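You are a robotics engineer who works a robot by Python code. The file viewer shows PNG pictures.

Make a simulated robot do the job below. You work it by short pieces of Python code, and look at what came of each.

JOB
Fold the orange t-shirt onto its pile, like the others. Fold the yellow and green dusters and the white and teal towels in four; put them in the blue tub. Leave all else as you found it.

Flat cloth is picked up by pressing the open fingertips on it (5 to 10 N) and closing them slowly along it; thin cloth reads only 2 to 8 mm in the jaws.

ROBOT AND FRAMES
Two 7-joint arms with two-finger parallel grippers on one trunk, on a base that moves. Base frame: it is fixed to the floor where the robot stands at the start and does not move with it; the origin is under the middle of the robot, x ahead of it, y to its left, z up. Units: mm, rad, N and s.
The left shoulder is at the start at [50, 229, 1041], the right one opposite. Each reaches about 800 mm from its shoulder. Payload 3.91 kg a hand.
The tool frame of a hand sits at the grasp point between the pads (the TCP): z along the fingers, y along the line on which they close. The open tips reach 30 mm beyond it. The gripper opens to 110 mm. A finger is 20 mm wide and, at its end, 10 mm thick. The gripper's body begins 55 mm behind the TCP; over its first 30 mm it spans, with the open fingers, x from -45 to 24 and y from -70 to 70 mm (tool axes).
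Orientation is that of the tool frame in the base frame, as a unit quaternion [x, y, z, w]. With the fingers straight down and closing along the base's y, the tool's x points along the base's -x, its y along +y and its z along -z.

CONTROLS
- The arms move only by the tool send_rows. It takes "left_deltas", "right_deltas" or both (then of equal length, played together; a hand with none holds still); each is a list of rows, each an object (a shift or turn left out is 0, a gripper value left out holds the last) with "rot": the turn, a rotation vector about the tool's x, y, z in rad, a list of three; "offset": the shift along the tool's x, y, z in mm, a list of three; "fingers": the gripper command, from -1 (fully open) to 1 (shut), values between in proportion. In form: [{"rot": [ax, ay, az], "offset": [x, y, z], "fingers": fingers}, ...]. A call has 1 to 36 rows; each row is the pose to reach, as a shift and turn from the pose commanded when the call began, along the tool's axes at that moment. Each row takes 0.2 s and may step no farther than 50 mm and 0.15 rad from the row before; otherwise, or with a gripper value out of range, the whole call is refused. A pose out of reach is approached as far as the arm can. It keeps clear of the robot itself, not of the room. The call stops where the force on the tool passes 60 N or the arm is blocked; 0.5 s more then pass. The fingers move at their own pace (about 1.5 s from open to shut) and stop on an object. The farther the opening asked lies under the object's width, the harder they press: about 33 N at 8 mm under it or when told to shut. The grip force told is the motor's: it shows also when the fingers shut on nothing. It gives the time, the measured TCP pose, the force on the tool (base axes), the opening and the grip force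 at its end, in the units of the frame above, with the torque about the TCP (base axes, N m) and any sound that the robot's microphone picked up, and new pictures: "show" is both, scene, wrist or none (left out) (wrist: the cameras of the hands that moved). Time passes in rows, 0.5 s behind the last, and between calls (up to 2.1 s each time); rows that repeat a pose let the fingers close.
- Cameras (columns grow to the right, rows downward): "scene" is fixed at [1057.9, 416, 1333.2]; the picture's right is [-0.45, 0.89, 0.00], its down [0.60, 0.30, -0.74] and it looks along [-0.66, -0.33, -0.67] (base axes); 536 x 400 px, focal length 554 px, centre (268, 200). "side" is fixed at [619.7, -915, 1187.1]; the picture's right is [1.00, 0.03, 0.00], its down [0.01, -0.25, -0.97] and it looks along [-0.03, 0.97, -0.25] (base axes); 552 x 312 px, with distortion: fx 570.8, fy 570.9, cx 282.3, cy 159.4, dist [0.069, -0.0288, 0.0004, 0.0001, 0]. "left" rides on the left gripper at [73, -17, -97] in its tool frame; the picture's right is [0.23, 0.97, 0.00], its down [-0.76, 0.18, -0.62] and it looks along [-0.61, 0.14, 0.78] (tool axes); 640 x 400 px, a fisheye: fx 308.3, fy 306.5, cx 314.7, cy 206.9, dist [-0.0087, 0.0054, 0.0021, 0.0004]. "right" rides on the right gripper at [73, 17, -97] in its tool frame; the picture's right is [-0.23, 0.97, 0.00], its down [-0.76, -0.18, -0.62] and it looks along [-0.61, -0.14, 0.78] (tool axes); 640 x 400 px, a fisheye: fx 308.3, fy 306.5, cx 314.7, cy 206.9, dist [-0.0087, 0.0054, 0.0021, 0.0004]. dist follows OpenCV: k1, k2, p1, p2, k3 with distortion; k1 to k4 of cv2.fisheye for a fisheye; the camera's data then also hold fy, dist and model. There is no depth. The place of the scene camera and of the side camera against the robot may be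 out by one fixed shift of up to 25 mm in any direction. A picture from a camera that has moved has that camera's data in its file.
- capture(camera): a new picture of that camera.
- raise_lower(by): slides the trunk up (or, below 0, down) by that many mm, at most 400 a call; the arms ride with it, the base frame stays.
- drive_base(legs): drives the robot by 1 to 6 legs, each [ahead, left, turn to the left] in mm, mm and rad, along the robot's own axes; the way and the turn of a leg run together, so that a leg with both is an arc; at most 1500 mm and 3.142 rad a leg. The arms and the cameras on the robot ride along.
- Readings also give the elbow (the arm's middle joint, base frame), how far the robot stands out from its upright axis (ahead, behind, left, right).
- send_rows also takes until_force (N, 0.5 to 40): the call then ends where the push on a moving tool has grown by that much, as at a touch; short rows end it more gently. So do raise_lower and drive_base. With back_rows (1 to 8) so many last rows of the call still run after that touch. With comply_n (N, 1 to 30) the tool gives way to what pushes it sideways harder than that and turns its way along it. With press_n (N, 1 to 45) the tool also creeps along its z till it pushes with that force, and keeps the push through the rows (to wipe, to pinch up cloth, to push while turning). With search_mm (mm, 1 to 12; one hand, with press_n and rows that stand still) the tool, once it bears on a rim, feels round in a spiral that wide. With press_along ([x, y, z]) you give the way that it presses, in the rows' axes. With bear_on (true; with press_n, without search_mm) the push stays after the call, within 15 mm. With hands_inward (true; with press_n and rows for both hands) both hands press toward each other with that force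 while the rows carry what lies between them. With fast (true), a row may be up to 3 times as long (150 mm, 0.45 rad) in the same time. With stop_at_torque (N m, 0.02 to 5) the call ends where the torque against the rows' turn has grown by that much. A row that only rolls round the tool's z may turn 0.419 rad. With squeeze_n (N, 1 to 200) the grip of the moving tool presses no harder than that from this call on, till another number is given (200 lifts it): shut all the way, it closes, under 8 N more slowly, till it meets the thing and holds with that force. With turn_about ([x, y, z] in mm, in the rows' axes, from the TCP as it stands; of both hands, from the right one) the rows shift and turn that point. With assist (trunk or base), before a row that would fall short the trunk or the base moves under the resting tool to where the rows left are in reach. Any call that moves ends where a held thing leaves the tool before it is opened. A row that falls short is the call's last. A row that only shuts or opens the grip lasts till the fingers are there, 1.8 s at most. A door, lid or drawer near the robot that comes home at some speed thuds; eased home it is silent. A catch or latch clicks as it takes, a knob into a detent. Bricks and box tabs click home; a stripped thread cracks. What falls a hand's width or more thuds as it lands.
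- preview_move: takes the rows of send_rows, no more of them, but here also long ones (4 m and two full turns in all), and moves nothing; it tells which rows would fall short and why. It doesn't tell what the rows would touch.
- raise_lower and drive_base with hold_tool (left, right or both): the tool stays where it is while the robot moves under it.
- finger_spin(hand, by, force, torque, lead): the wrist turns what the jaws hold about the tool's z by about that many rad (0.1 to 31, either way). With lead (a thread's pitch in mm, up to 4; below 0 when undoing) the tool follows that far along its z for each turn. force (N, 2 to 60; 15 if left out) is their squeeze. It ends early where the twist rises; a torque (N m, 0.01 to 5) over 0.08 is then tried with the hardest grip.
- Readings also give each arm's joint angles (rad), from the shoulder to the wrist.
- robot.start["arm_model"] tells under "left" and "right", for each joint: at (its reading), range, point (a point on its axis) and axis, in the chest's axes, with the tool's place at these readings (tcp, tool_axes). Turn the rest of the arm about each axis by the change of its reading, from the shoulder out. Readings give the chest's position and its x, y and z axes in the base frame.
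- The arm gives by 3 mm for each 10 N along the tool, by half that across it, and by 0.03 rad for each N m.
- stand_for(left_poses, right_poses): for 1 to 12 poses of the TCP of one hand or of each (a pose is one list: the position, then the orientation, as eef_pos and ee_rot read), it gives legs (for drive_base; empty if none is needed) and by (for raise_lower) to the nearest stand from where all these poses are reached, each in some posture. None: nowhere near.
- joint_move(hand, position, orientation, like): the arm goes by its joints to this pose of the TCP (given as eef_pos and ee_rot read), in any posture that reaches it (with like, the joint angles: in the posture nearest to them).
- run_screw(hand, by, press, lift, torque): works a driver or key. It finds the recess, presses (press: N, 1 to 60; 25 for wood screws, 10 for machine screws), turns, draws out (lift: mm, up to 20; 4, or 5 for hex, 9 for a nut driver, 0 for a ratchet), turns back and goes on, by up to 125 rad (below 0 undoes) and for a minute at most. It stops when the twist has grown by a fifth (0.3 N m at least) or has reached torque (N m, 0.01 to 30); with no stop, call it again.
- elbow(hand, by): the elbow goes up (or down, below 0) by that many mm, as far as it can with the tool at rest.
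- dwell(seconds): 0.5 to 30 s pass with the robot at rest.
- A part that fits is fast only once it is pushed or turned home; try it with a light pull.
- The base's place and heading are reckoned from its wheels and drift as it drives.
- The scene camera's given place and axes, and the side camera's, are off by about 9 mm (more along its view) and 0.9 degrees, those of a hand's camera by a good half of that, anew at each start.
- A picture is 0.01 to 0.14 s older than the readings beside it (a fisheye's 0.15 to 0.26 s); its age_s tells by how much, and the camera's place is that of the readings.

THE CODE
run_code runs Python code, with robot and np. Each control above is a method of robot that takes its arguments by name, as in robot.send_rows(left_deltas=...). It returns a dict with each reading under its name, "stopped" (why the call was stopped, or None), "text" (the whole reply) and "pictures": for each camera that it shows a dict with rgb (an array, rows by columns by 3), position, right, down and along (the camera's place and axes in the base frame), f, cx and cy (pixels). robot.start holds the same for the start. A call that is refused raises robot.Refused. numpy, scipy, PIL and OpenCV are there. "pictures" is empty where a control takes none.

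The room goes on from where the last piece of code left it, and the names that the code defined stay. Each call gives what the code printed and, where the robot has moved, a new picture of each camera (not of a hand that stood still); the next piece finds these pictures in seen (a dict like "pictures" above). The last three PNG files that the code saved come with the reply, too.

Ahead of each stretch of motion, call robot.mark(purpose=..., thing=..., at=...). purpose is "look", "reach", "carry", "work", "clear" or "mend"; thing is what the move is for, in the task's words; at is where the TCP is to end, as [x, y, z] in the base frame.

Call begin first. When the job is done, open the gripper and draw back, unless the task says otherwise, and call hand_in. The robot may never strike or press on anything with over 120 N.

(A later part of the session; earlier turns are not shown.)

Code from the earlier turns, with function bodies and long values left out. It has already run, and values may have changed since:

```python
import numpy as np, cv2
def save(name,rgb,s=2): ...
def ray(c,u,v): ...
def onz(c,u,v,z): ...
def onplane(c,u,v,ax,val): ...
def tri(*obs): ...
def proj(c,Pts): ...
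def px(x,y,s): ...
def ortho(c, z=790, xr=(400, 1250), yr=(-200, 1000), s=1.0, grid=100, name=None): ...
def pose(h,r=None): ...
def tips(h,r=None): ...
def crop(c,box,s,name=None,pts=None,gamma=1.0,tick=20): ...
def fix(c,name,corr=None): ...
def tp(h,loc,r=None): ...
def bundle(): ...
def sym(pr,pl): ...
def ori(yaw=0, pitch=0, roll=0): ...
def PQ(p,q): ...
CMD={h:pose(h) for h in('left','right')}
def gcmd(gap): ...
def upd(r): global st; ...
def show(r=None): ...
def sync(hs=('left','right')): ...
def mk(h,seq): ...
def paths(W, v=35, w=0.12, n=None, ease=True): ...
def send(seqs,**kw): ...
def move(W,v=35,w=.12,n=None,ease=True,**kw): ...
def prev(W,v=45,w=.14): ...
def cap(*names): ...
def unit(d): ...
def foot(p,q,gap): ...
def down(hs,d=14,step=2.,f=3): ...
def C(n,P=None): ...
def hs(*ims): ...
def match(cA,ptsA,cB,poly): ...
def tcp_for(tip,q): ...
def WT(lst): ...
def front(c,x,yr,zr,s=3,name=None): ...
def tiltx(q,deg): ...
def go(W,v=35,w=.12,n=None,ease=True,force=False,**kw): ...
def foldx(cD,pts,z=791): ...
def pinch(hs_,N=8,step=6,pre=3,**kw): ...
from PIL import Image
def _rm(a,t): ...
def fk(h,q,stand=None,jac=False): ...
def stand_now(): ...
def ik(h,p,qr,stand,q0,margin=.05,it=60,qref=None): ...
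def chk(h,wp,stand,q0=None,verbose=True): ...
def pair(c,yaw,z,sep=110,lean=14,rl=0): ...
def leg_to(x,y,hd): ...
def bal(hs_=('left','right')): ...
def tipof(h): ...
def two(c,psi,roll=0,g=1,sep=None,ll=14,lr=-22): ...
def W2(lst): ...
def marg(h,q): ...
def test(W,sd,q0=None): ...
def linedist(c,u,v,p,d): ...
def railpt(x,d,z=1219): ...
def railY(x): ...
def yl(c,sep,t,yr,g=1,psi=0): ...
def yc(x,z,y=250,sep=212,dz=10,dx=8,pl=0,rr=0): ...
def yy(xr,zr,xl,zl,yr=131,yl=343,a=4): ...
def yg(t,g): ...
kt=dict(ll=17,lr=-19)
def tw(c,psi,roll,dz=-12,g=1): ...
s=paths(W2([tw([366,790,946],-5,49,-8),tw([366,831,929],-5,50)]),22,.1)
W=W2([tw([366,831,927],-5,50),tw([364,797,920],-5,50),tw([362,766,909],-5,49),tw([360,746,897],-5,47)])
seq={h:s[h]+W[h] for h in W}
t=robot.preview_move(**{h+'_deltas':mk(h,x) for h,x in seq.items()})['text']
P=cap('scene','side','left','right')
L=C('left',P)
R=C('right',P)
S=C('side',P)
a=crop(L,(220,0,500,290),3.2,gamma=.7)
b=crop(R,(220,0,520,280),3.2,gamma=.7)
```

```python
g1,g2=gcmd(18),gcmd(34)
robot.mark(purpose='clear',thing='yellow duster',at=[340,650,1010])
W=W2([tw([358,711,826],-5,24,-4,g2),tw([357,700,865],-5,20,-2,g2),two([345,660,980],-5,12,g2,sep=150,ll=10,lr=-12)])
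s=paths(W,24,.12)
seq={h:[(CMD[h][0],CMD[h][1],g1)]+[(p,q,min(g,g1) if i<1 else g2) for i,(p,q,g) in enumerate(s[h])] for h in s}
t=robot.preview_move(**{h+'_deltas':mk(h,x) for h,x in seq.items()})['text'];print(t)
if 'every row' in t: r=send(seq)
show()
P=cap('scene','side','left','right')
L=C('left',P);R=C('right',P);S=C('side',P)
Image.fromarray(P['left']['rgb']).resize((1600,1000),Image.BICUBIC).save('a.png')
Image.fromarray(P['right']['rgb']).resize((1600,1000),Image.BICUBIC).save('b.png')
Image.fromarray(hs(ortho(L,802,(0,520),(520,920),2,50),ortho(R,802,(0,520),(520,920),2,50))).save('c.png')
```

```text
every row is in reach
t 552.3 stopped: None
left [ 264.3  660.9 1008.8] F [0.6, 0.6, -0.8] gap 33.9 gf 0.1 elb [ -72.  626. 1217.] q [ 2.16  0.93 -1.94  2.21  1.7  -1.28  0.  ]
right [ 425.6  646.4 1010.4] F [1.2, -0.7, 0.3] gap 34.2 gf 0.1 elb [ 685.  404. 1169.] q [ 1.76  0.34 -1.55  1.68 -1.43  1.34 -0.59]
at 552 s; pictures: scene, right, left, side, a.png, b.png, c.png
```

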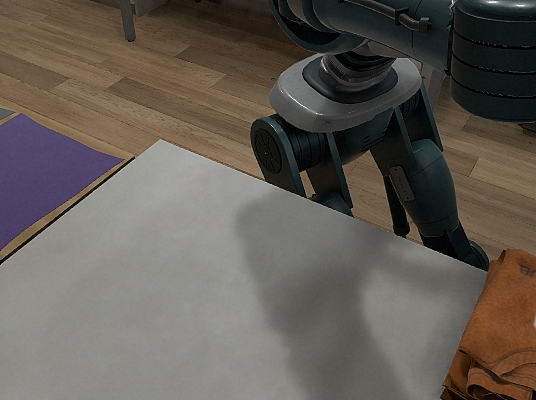

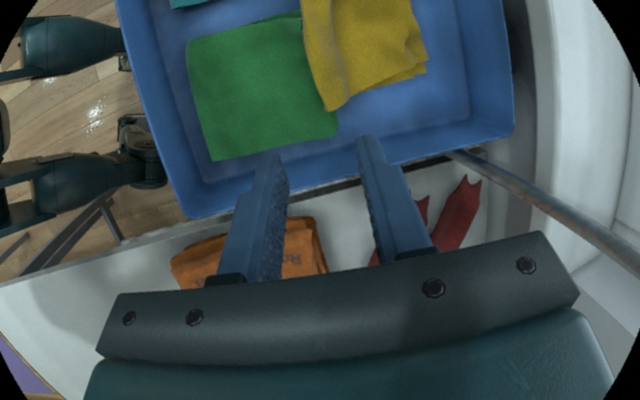

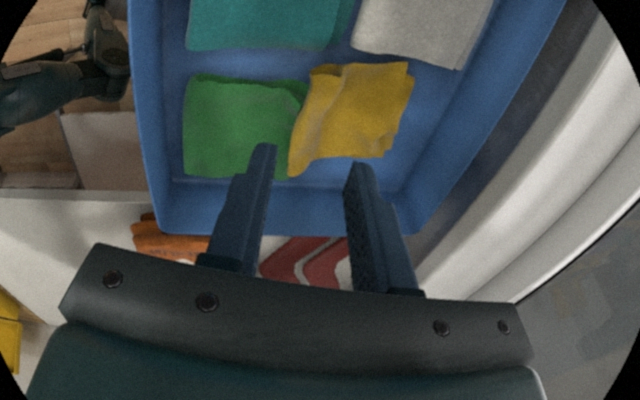

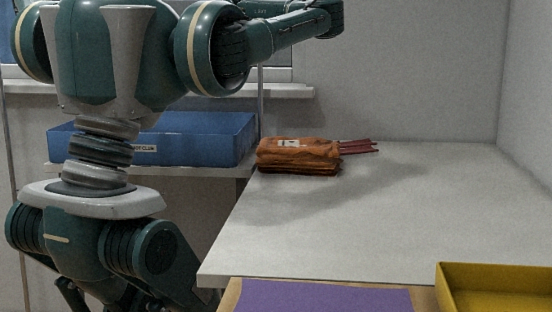

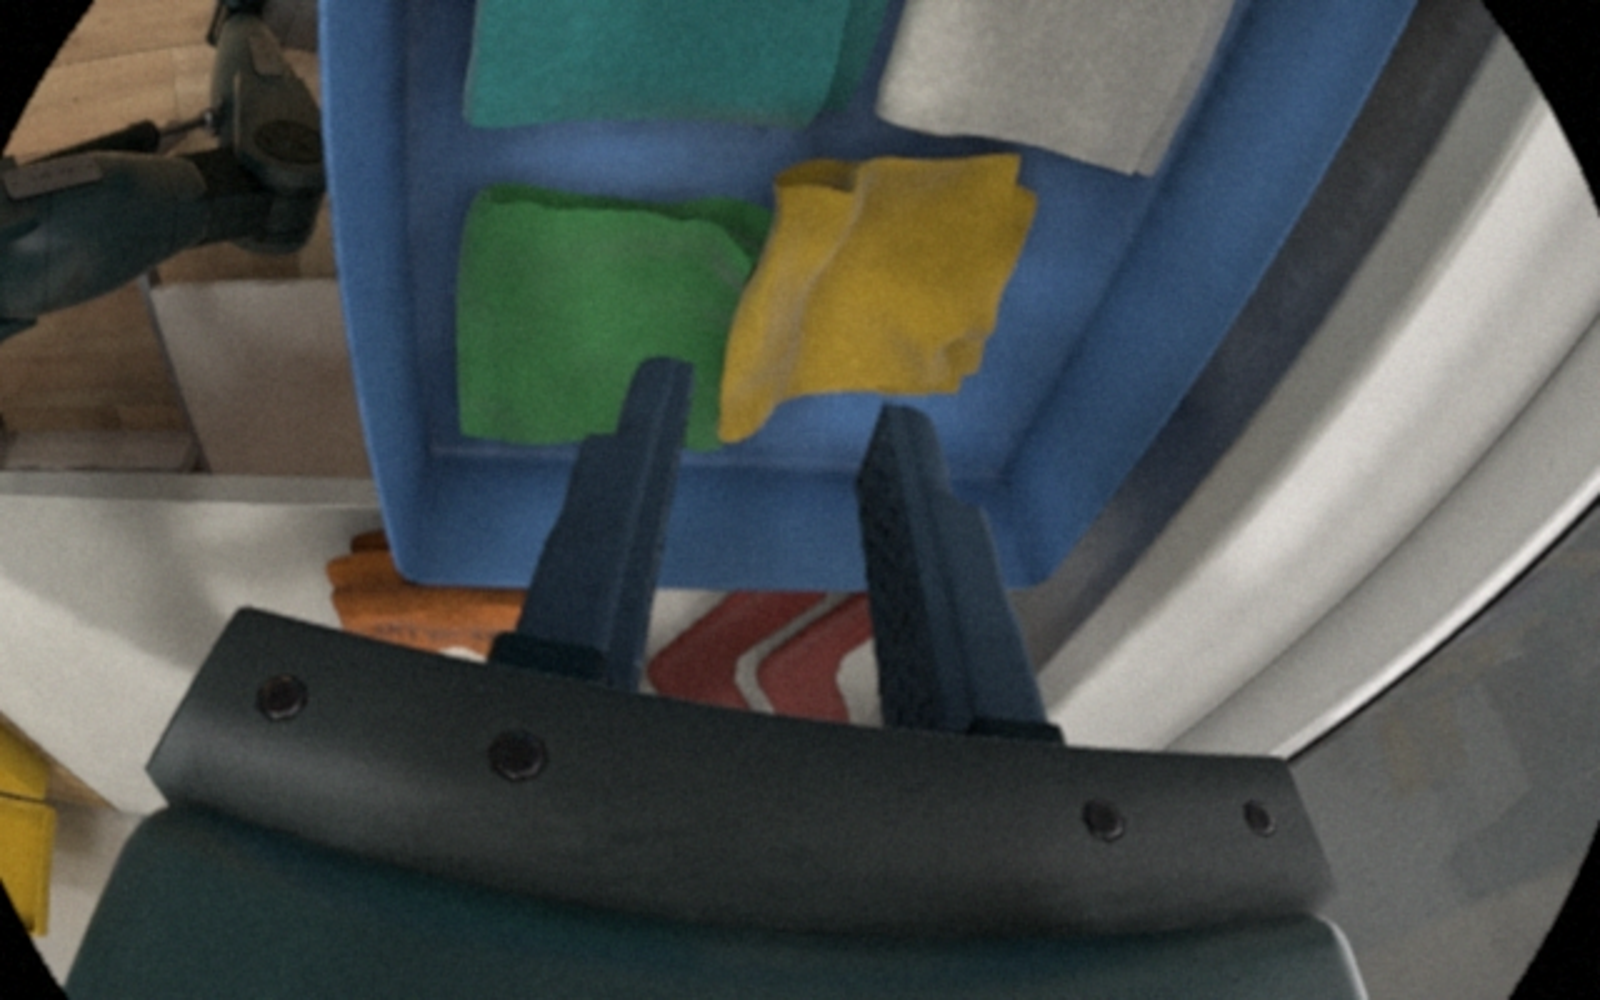

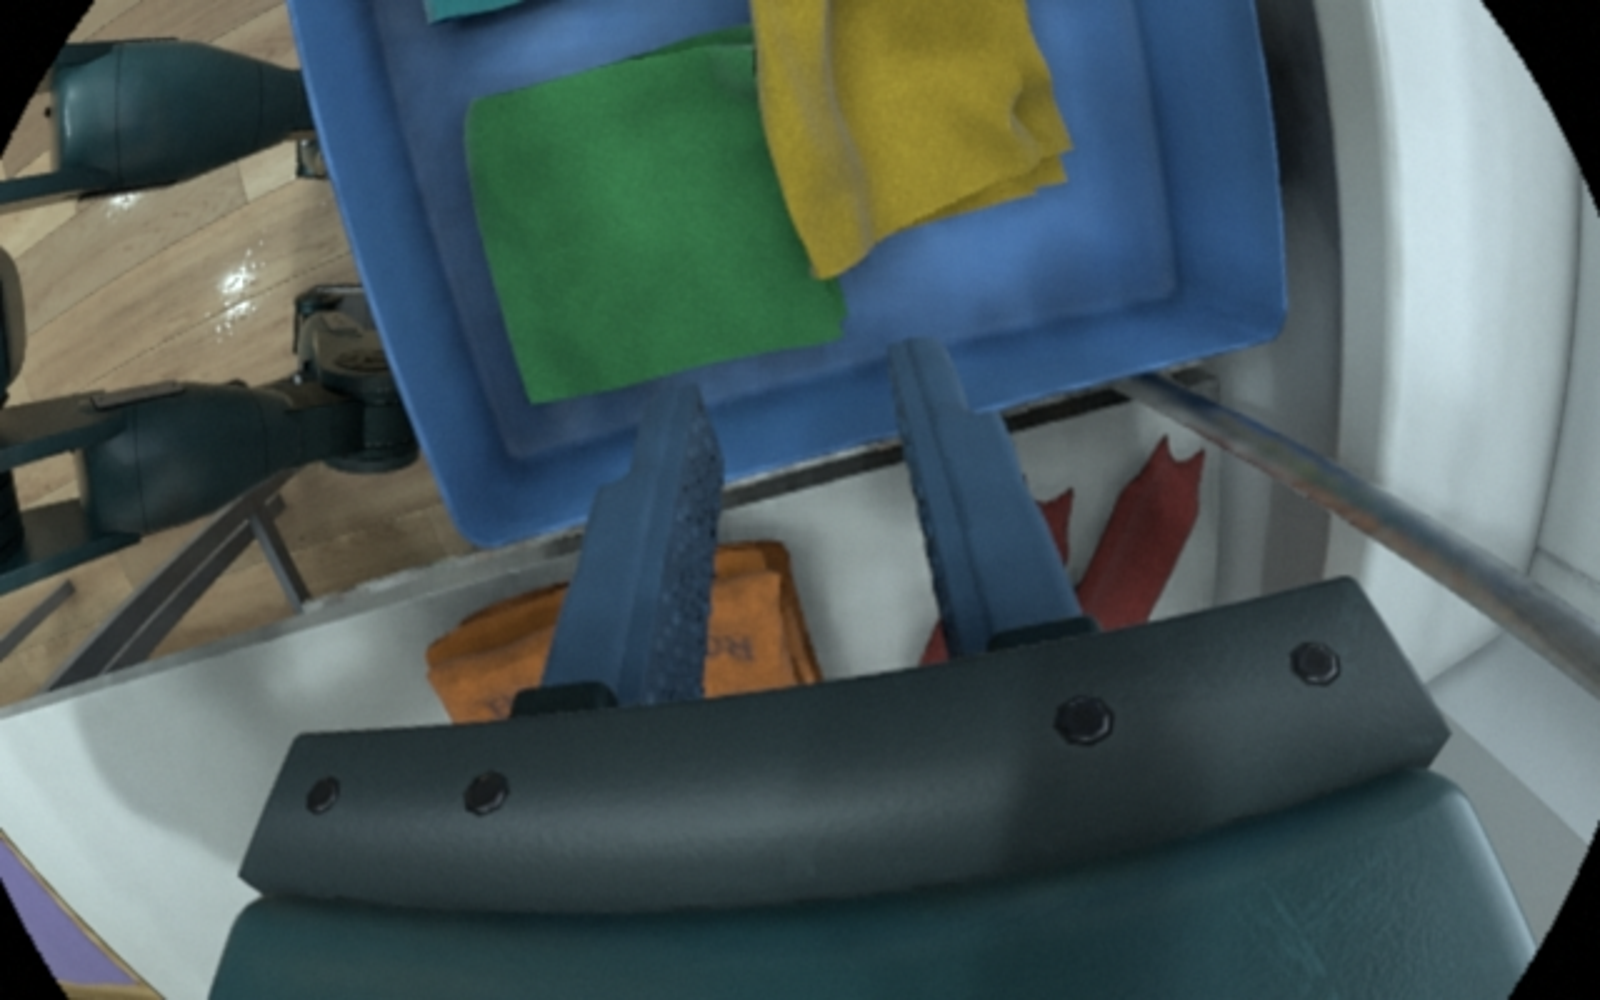

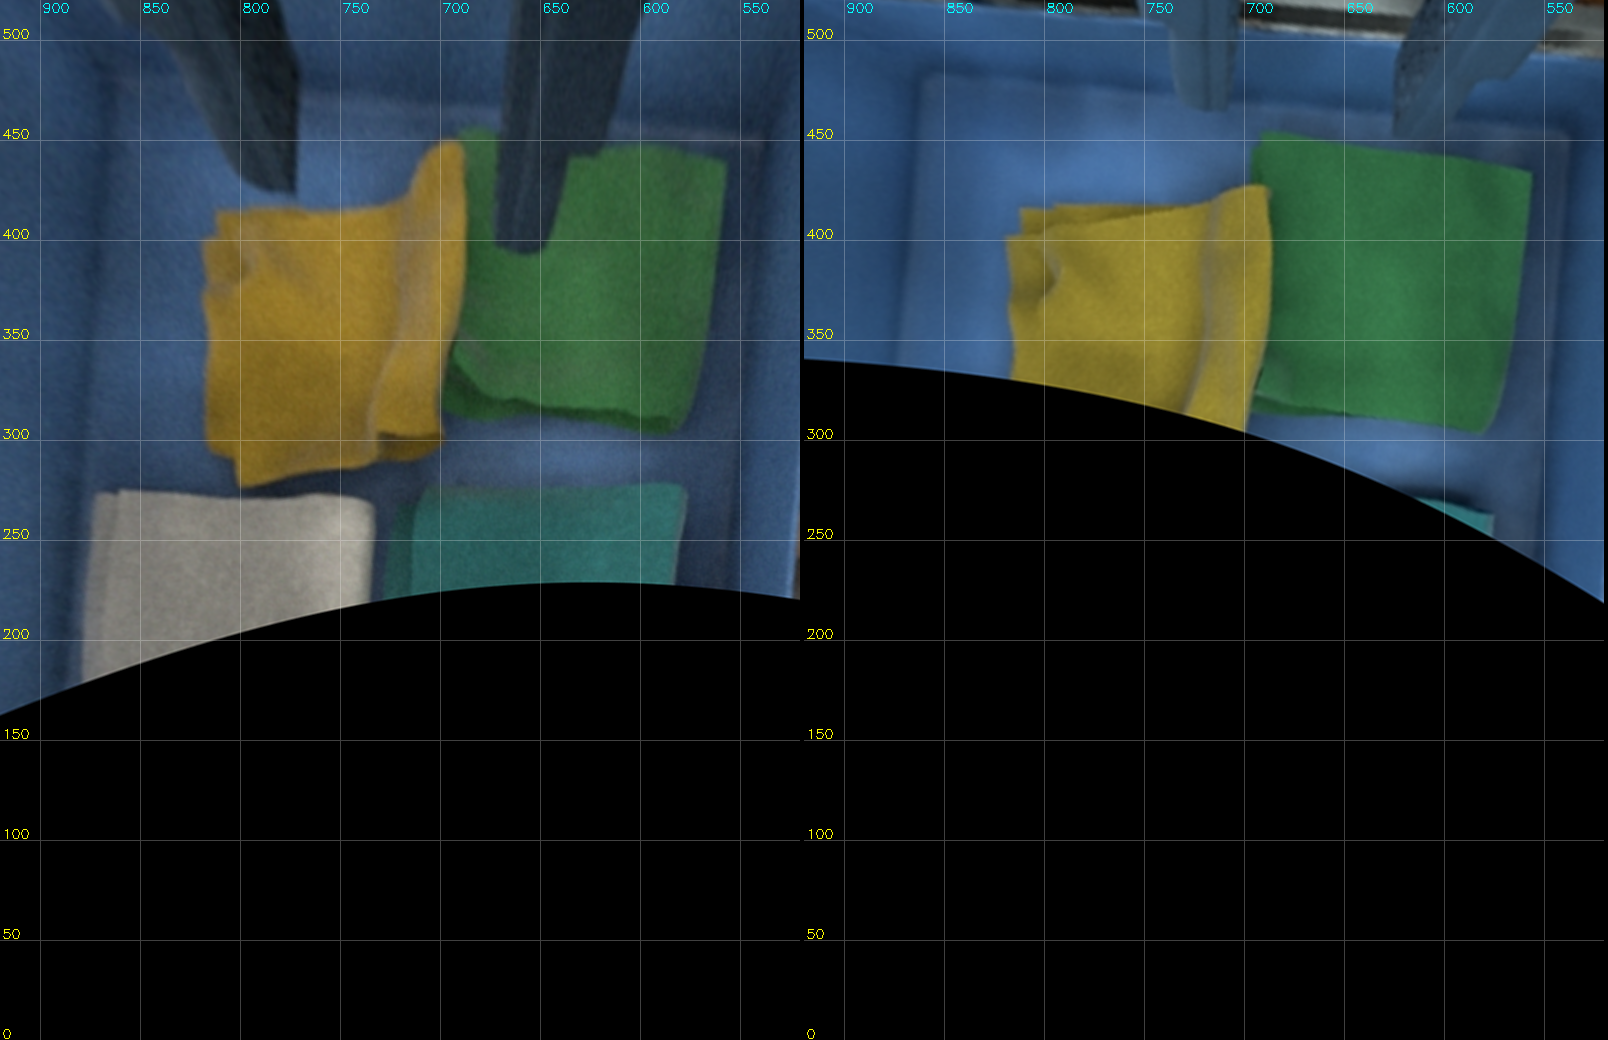

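```python
a=crop(L,(260,45,430,195),6,gamma=.8);b=crop(R,(280,0,450,130),6,gamma=.8)
Image.fromarray(hs(a,b)).save('a.png')
print('fold right end',tri((L,292,176),(R,331,111)))
print('ridge right',tri((L,311,161),(R,351,97)))
print('hem corner',tri((L,384,156),(R,426,73)),tri((L,392,148),(R,428,60)))
print('green corner',tri((L,185,173),(R,213,161)))
```

```text
fold right end (array([423.8, 689.6, 827.9]), [0.4, 0.4])
ridge right (array([419.7, 716.6, 806. ]), [0.7, 0.7])
hem corner (array([417.8, 816.1, 796. ]), [1.5, 1.5]) (array([403.4, 823.3, 795.8]), [1.6, 1.6])
green corner (array([433.1, 559.2, 807.8]), [0.4, 0.4])
at 552 s; pictures: none, as the robot has not moved
```

```python
q=ori(-5,-6,0)
W={'right':WT([([375,745,890],ori(-5,-8,5),g2),([356,764,835],q,g2),([355,765,808],q,g2)]),
   'left':WT([([235,640,995],ori(-5,8,12),g2),([222,630,1000],ori(-5,8,12),g2),([218,627,1000],ori(-5,8,12),g2)])}
chk('right',W['right']+WT([([363,795,795],q,g2)]),stand_now())
robot.mark(purpose='reach',thing='yellow duster',at=[358,765,828])
r=go(W,v=28)
if r is not None:
    r=down(('right',),20,f=2.5);show();print(tipof('right'))
    P=cap('left','right');L=C('left',P);R=C('right',P)
    crop(L,(220,0,500,220),4,'a.png',gamma=.8)
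```

```text
r [379. 742. 920.] err 0 0.00 q [ 1.61 -0.1  -1.66  1.01 -1.45  1.36 -0.84] elb [ 570.  473. 1121.] wr [ 404.  723. 1107.]
r [359. 764. 865.] err 0 0.00 q [ 1.49 -0.35 -1.69  0.54 -1.44  1.41 -1.04] elb [ 492.  484. 1086.] wr [ 379.  761. 1054.]
r [358. 765. 838.] err 3 0.01 q [ 1.4  -0.35 -1.57  0.53 -1.61  1.4  -1.05] elb [ 490.  482. 1063.] wr [ 379.  759. 1027.]
r [366. 795. 825.] err 25 0.05 q [ 1.42 -0.35 -1.7   0.45 -1.48  1.32 -1.1 ] elb [ 490.  482. 1065.] wr [ 402.  765. 1015.]
t 558.2 stopped: stopped in row 10 (right hand): the force on the tool changed by as much as was asked; the commanded pose now lies on the row's line, as far along as the tool got
left [ 213.1  621.4 1028.9] F [1.0, 0.5, -0.6] gap 33.9 gf 0.0 elb [-117.  599. 1207.] q [ 2.26  1.09 -1.89  2.38  1.79 -1.42  0.02]
right [357.6 764.  820.5] F [0.7, -0.3, 1.7] gap 34.2 gf 0.1 elb [ 475.  480. 1056.] q [ 1.38 -0.4  -1.61  0.43 -1.58  1.37 -1.1 ]
[354.38193514 764.43837193 790.67632   ]
at 558 s; pictures: scene, right, left, side, a.png
```

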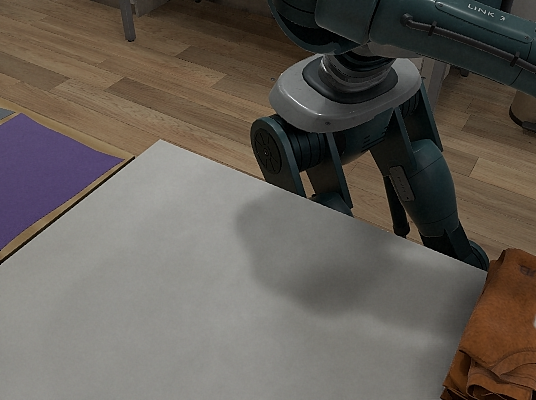

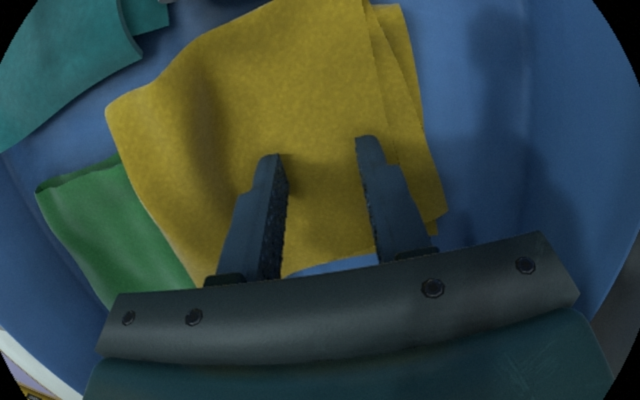

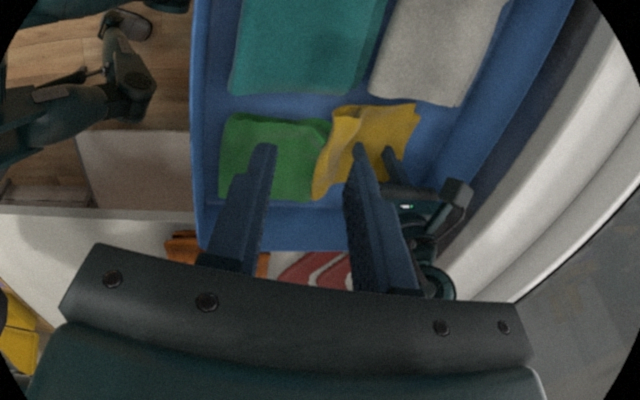

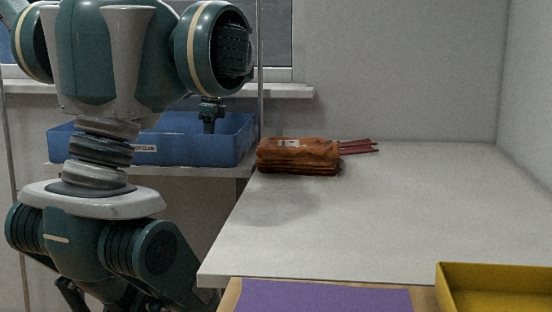

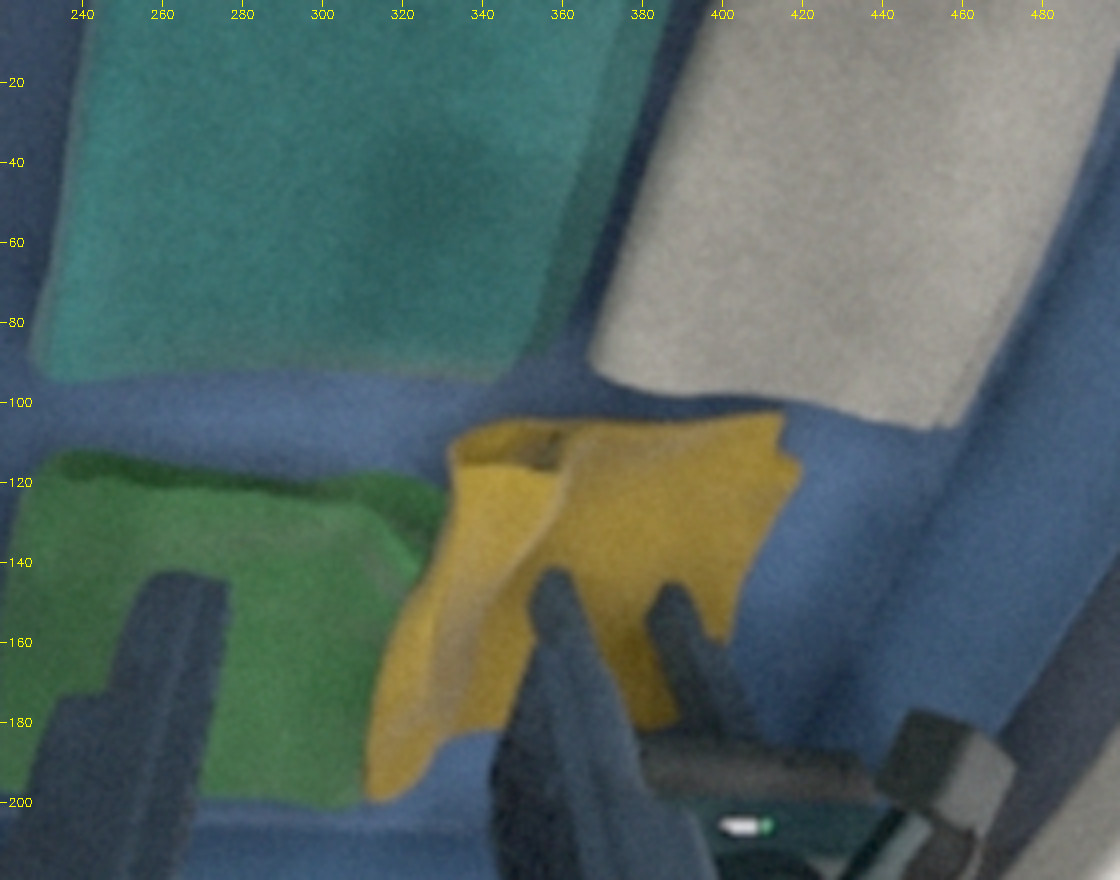

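```python
z0=tipof('right')[2]
W={'right':WT([([368,794,z0+2.5],ori(-5,-13,6),g2)])}
s=paths(W,6,.04)
t=robot.preview_move(right_deltas=mk('right',s['right']))['text'];print(t)
if 'every row' in t:
    robot.mark(purpose='work',thing='yellow duster',at=[375,790,822])
    r=send(s,press_n=3);show();print(tipof('right'))
    P=cap('left','right');L=C('left',P);R=C('right',P)
    crop(L,(220,0,500,220),4,'a.png',gamma=.8)
```

```text
every row is in reach
t 560.0 stopped: None
left [ 213.2  621.2 1029. ] F [0.8, 0.6, -1.1] gap 33.9 gf 0.0 elb [-117.  599. 1207.] q [ 2.26  1.09 -1.89  2.38  1.79 -1.42  0.02]
right [375.  789.7 821.8] F [0.1, -2.1, 3.7] gap 34.6 gf 0.6 elb [ 489.  480. 1052.] q [ 1.36 -0.35 -1.55  0.39 -1.55  1.25 -1.22]
[368.40643968 793.18424901 792.74169704]
at 560 s; pictures: scene, right, side, a.png
```

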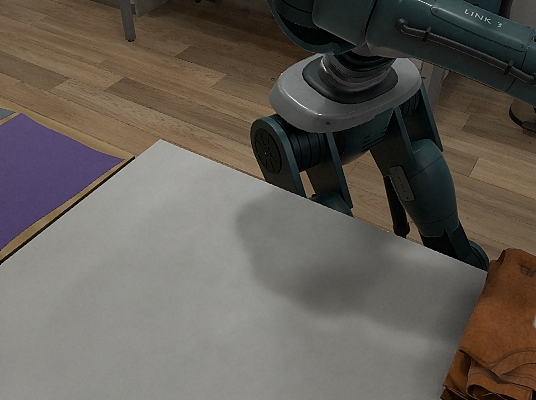

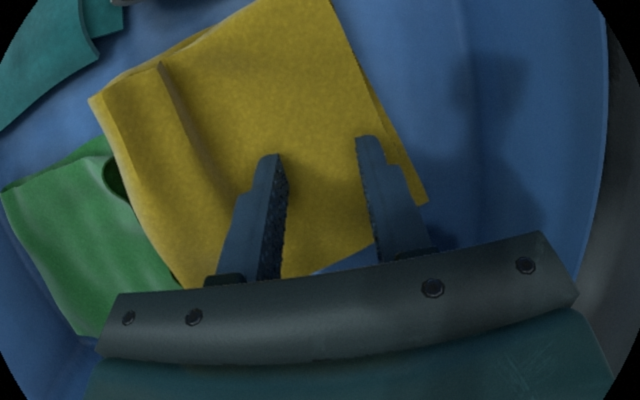

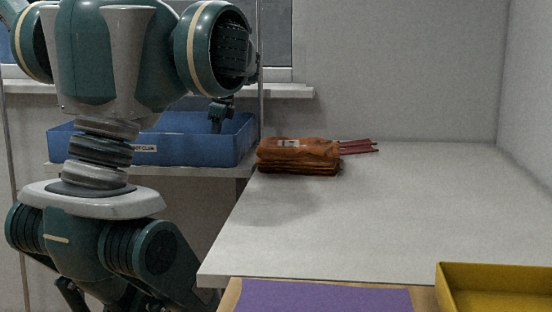

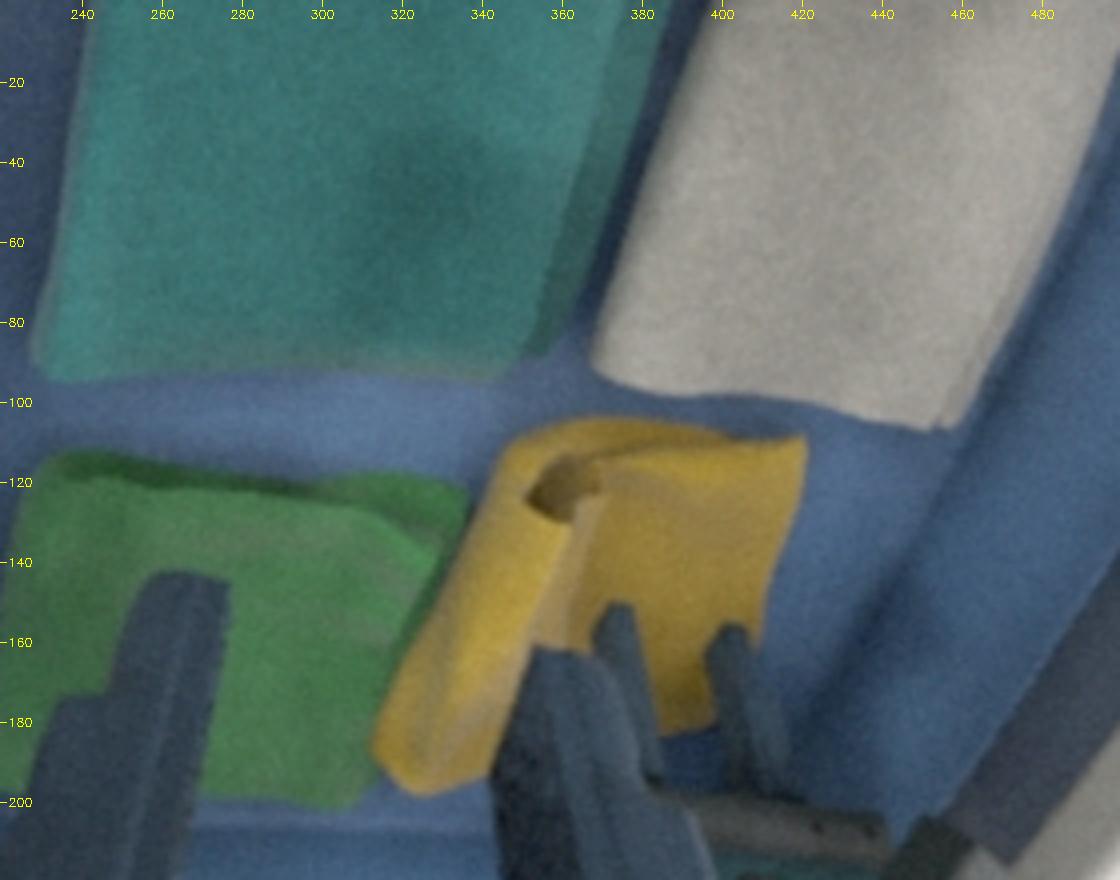

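```python
robot.mark(purpose='clear',thing='yellow duster',at=[400,735,930])
W={'right':WT([([370,791,815],ori(-5,-13,7),g2),([392,745,900],ori(-5,-14,14),g2)])}
r=go(W,v=24);show()
P=cap('scene','side','left','right')
L=C('left',P);R=C('right',P);S=C('side',P)
a=crop(L,(280,70,460,220),5,gamma=.8);b=crop(R,(170,0,450,220),3.5,gamma=.8)
Image.fromarray(hs(a,b)).save('a.png')
Image.fromarray(hs(ortho(L,802,(250,520),(620,900),3,20),ortho(R,802,(250,520),(620,900),3,20))).save('b.png')
```

```text
t 562.5 stopped: None
left [ 213.2  621.6 1028.9] F [0.5, 0.5, -0.8] gap 33.9 gf 0.1 elb [-117.  599. 1207.] q [ 2.26  1.09 -1.89  2.38  1.79 -1.42  0.02]
right [397.9 738.4 927.1] F [1.0, -0.4, 0.5] gap 34.2 gf 0.0 elb [ 623.  453. 1101.] q [ 1.54  0.09 -1.54  1.25 -1.61  1.25 -0.78]
at 562 s; pictures: scene, right, side, a.png, b.png
```

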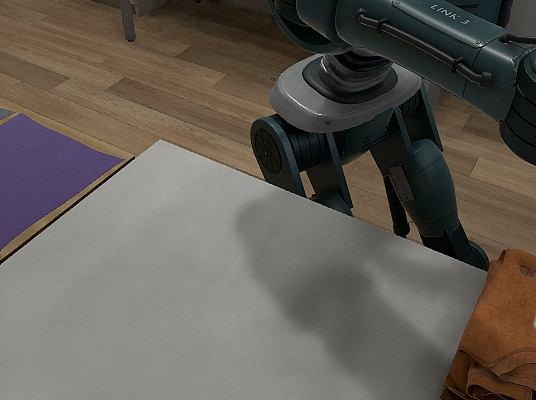

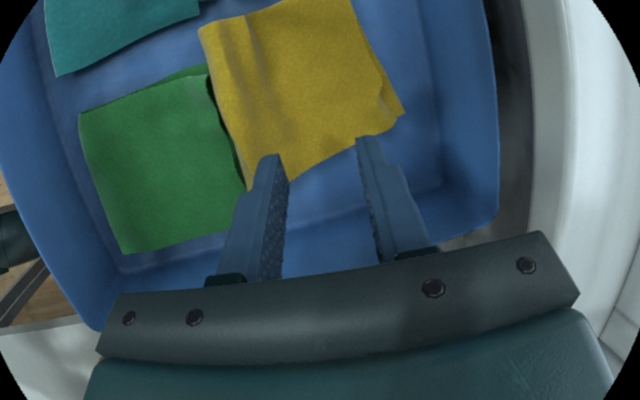

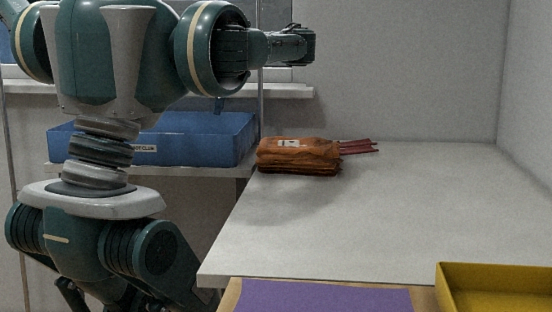

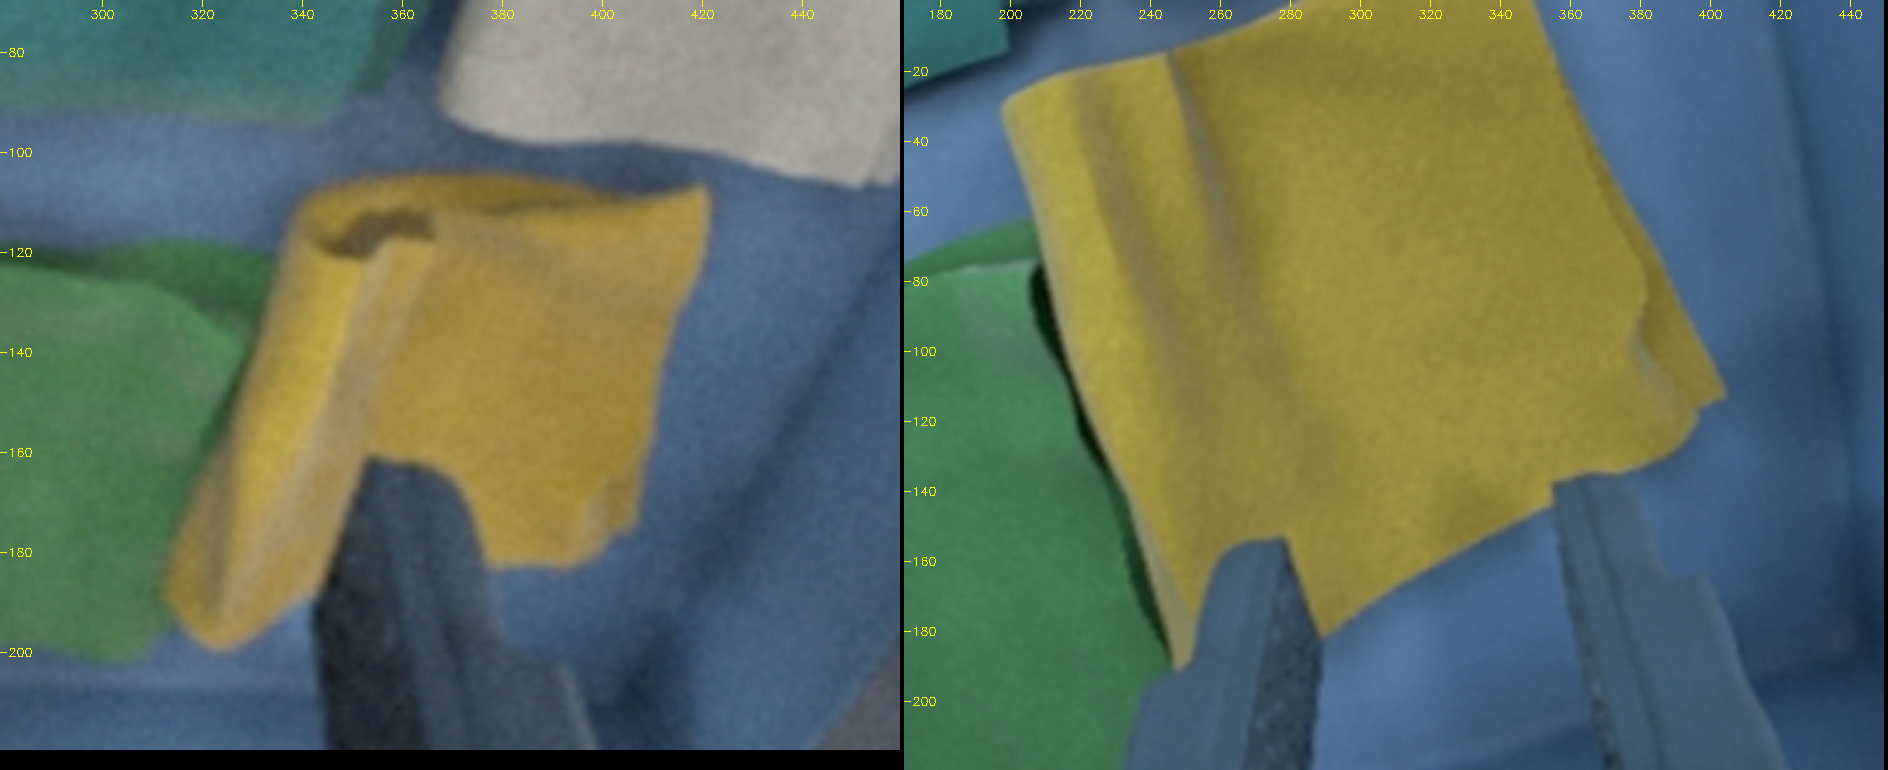

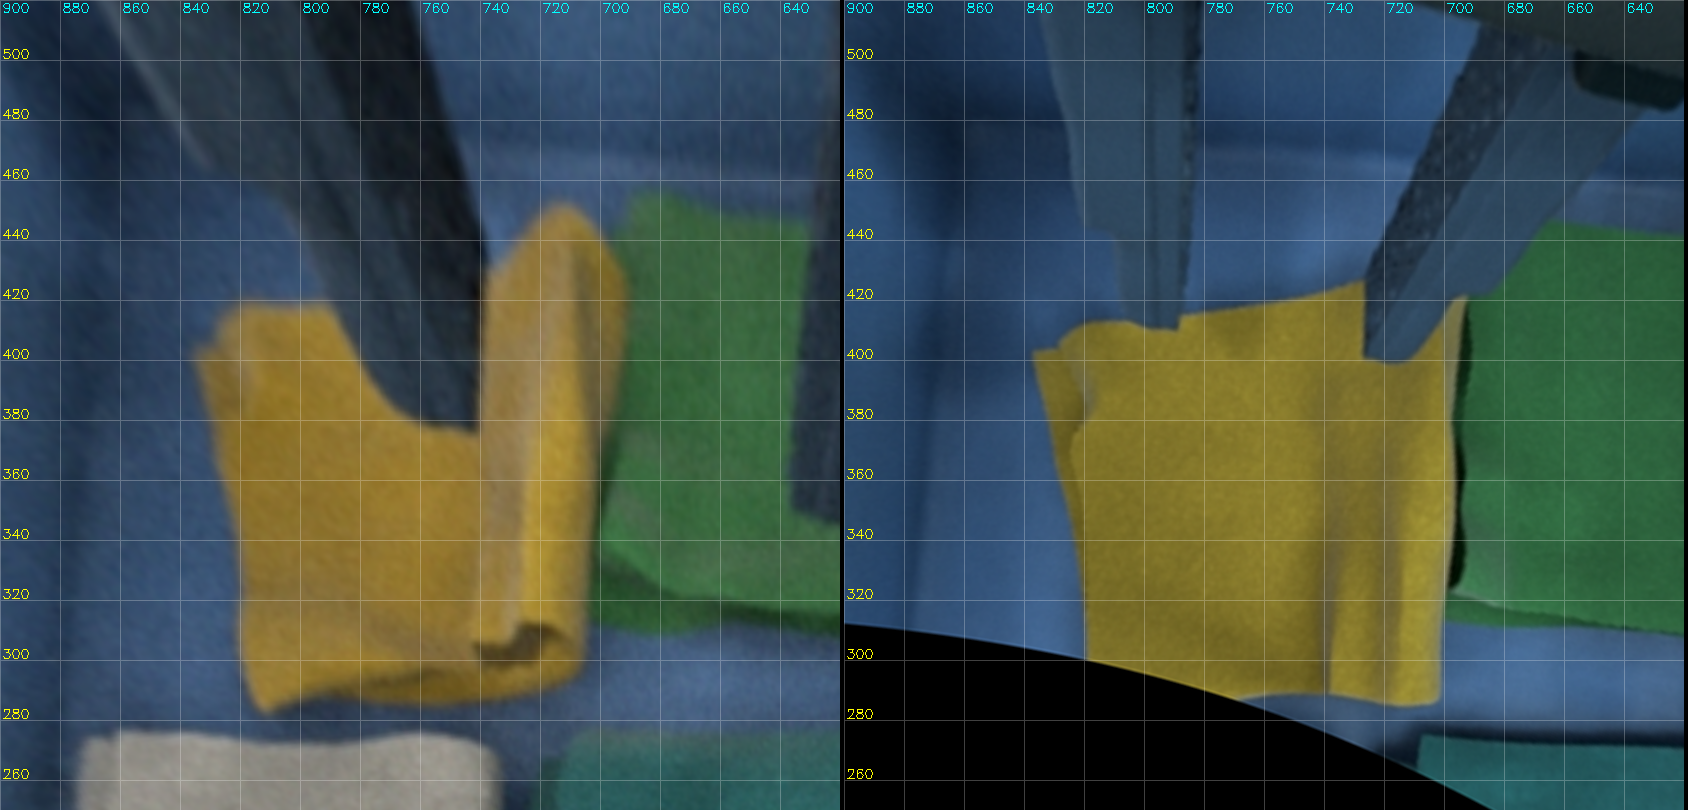

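```python
for a_,b_ in [((352,121),(218,20)),((347,121),(206,25)),((343,119),(198,31)),((356,117),(228,18)),((366,117),(245,14)),((313,188),(247,190)),((407,174),(404,112))]:
    print(a_,b_,tri((L,*a_),(R,*b_)))
```

```text
(352, 121) (218, 20) (array([294.4, 717.3, 828. ]), [3.4, 3.4])
(347, 121) (206, 25) (array([294.3, 709.9, 829.2]), [2.3, 2.3])
(343, 119) (198, 31) (array([294.5, 704.5, 826. ]), [0.7, 0.7])
(356, 117) (228, 18) (array([293.5, 724. , 820.3]), [3.2, 3.2])
(366, 117) (245, 14) (array([294.2, 736.5, 818.4]), [2.5, 2.5])
(313, 188) (247, 190) (array([420.1, 692.1, 807.2]), [1.8, 1.8])
(407, 174) (404, 112) (array([403.1, 838.1, 798.7]), [0.2, 0.2])
at 562 s; pictures: none, as the robot has not moved
```

```python
robot.mark(purpose='clear',thing='blue tub',at=[440,610,1060])
W={'right':WT([([415,680,990],ori(-5,-10,10),gcmd(75)),([440,615,1035],ori(-5,-5,5),-1)]),
   'left':WT([([200,620,1020],ori(-5,2,8),gcmd(75)),([185,612,1035],ori(-5,-4,5),-1)])}
r=go(W,v=26);show()
P=cap('scene','side','left','right')
L=C('left',P);R=C('right',P);S=C('side',P)
Image.fromarray(np.hstack([P['left']['rgb'],P['right']['rgb']])).resize((1920,600),Image.BICUBIC).save('a.png')
Image.fromarray(hs(ortho(L,805,(-60,520),(500,920),1.8,50),ortho(R,805,(220,800),(420,920),1.8,50))).save('b.png')
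S0=robot.start['pictures']['side']['rgb']
Image.fromarray(np.vstack([cv2.resize(S0[:200],None,fx=2.5,fy=2.5,interpolation=cv2.INTER_CUBIC),cv2.resize(P['side']['rgb'][:200],None,fx=2.5,fy=2.5,interpolation=cv2.INTER_CUBIC)])).save('c.png')
```

```text
t 564.8 stopped: None
left [ 187.   609.1 1065.1] F [1.0, 0.5, -0.5] gap 109.8 gf 0.0 elb [-102.  600. 1231.] q [ 2.34  1.02 -1.85  2.28  2.02 -1.68 -0.01]
right [ 442.7  612.3 1063.8] F [1.0, -0.3, 0.3] gap 110.1 gf 0.1 elb [ 680.  404. 1184.] q [ 1.81  0.32 -1.41  1.65 -1.35  1.66 -0.56]
at 565 s; pictures: scene, right, left, side, a.png, b.png, c.png
```

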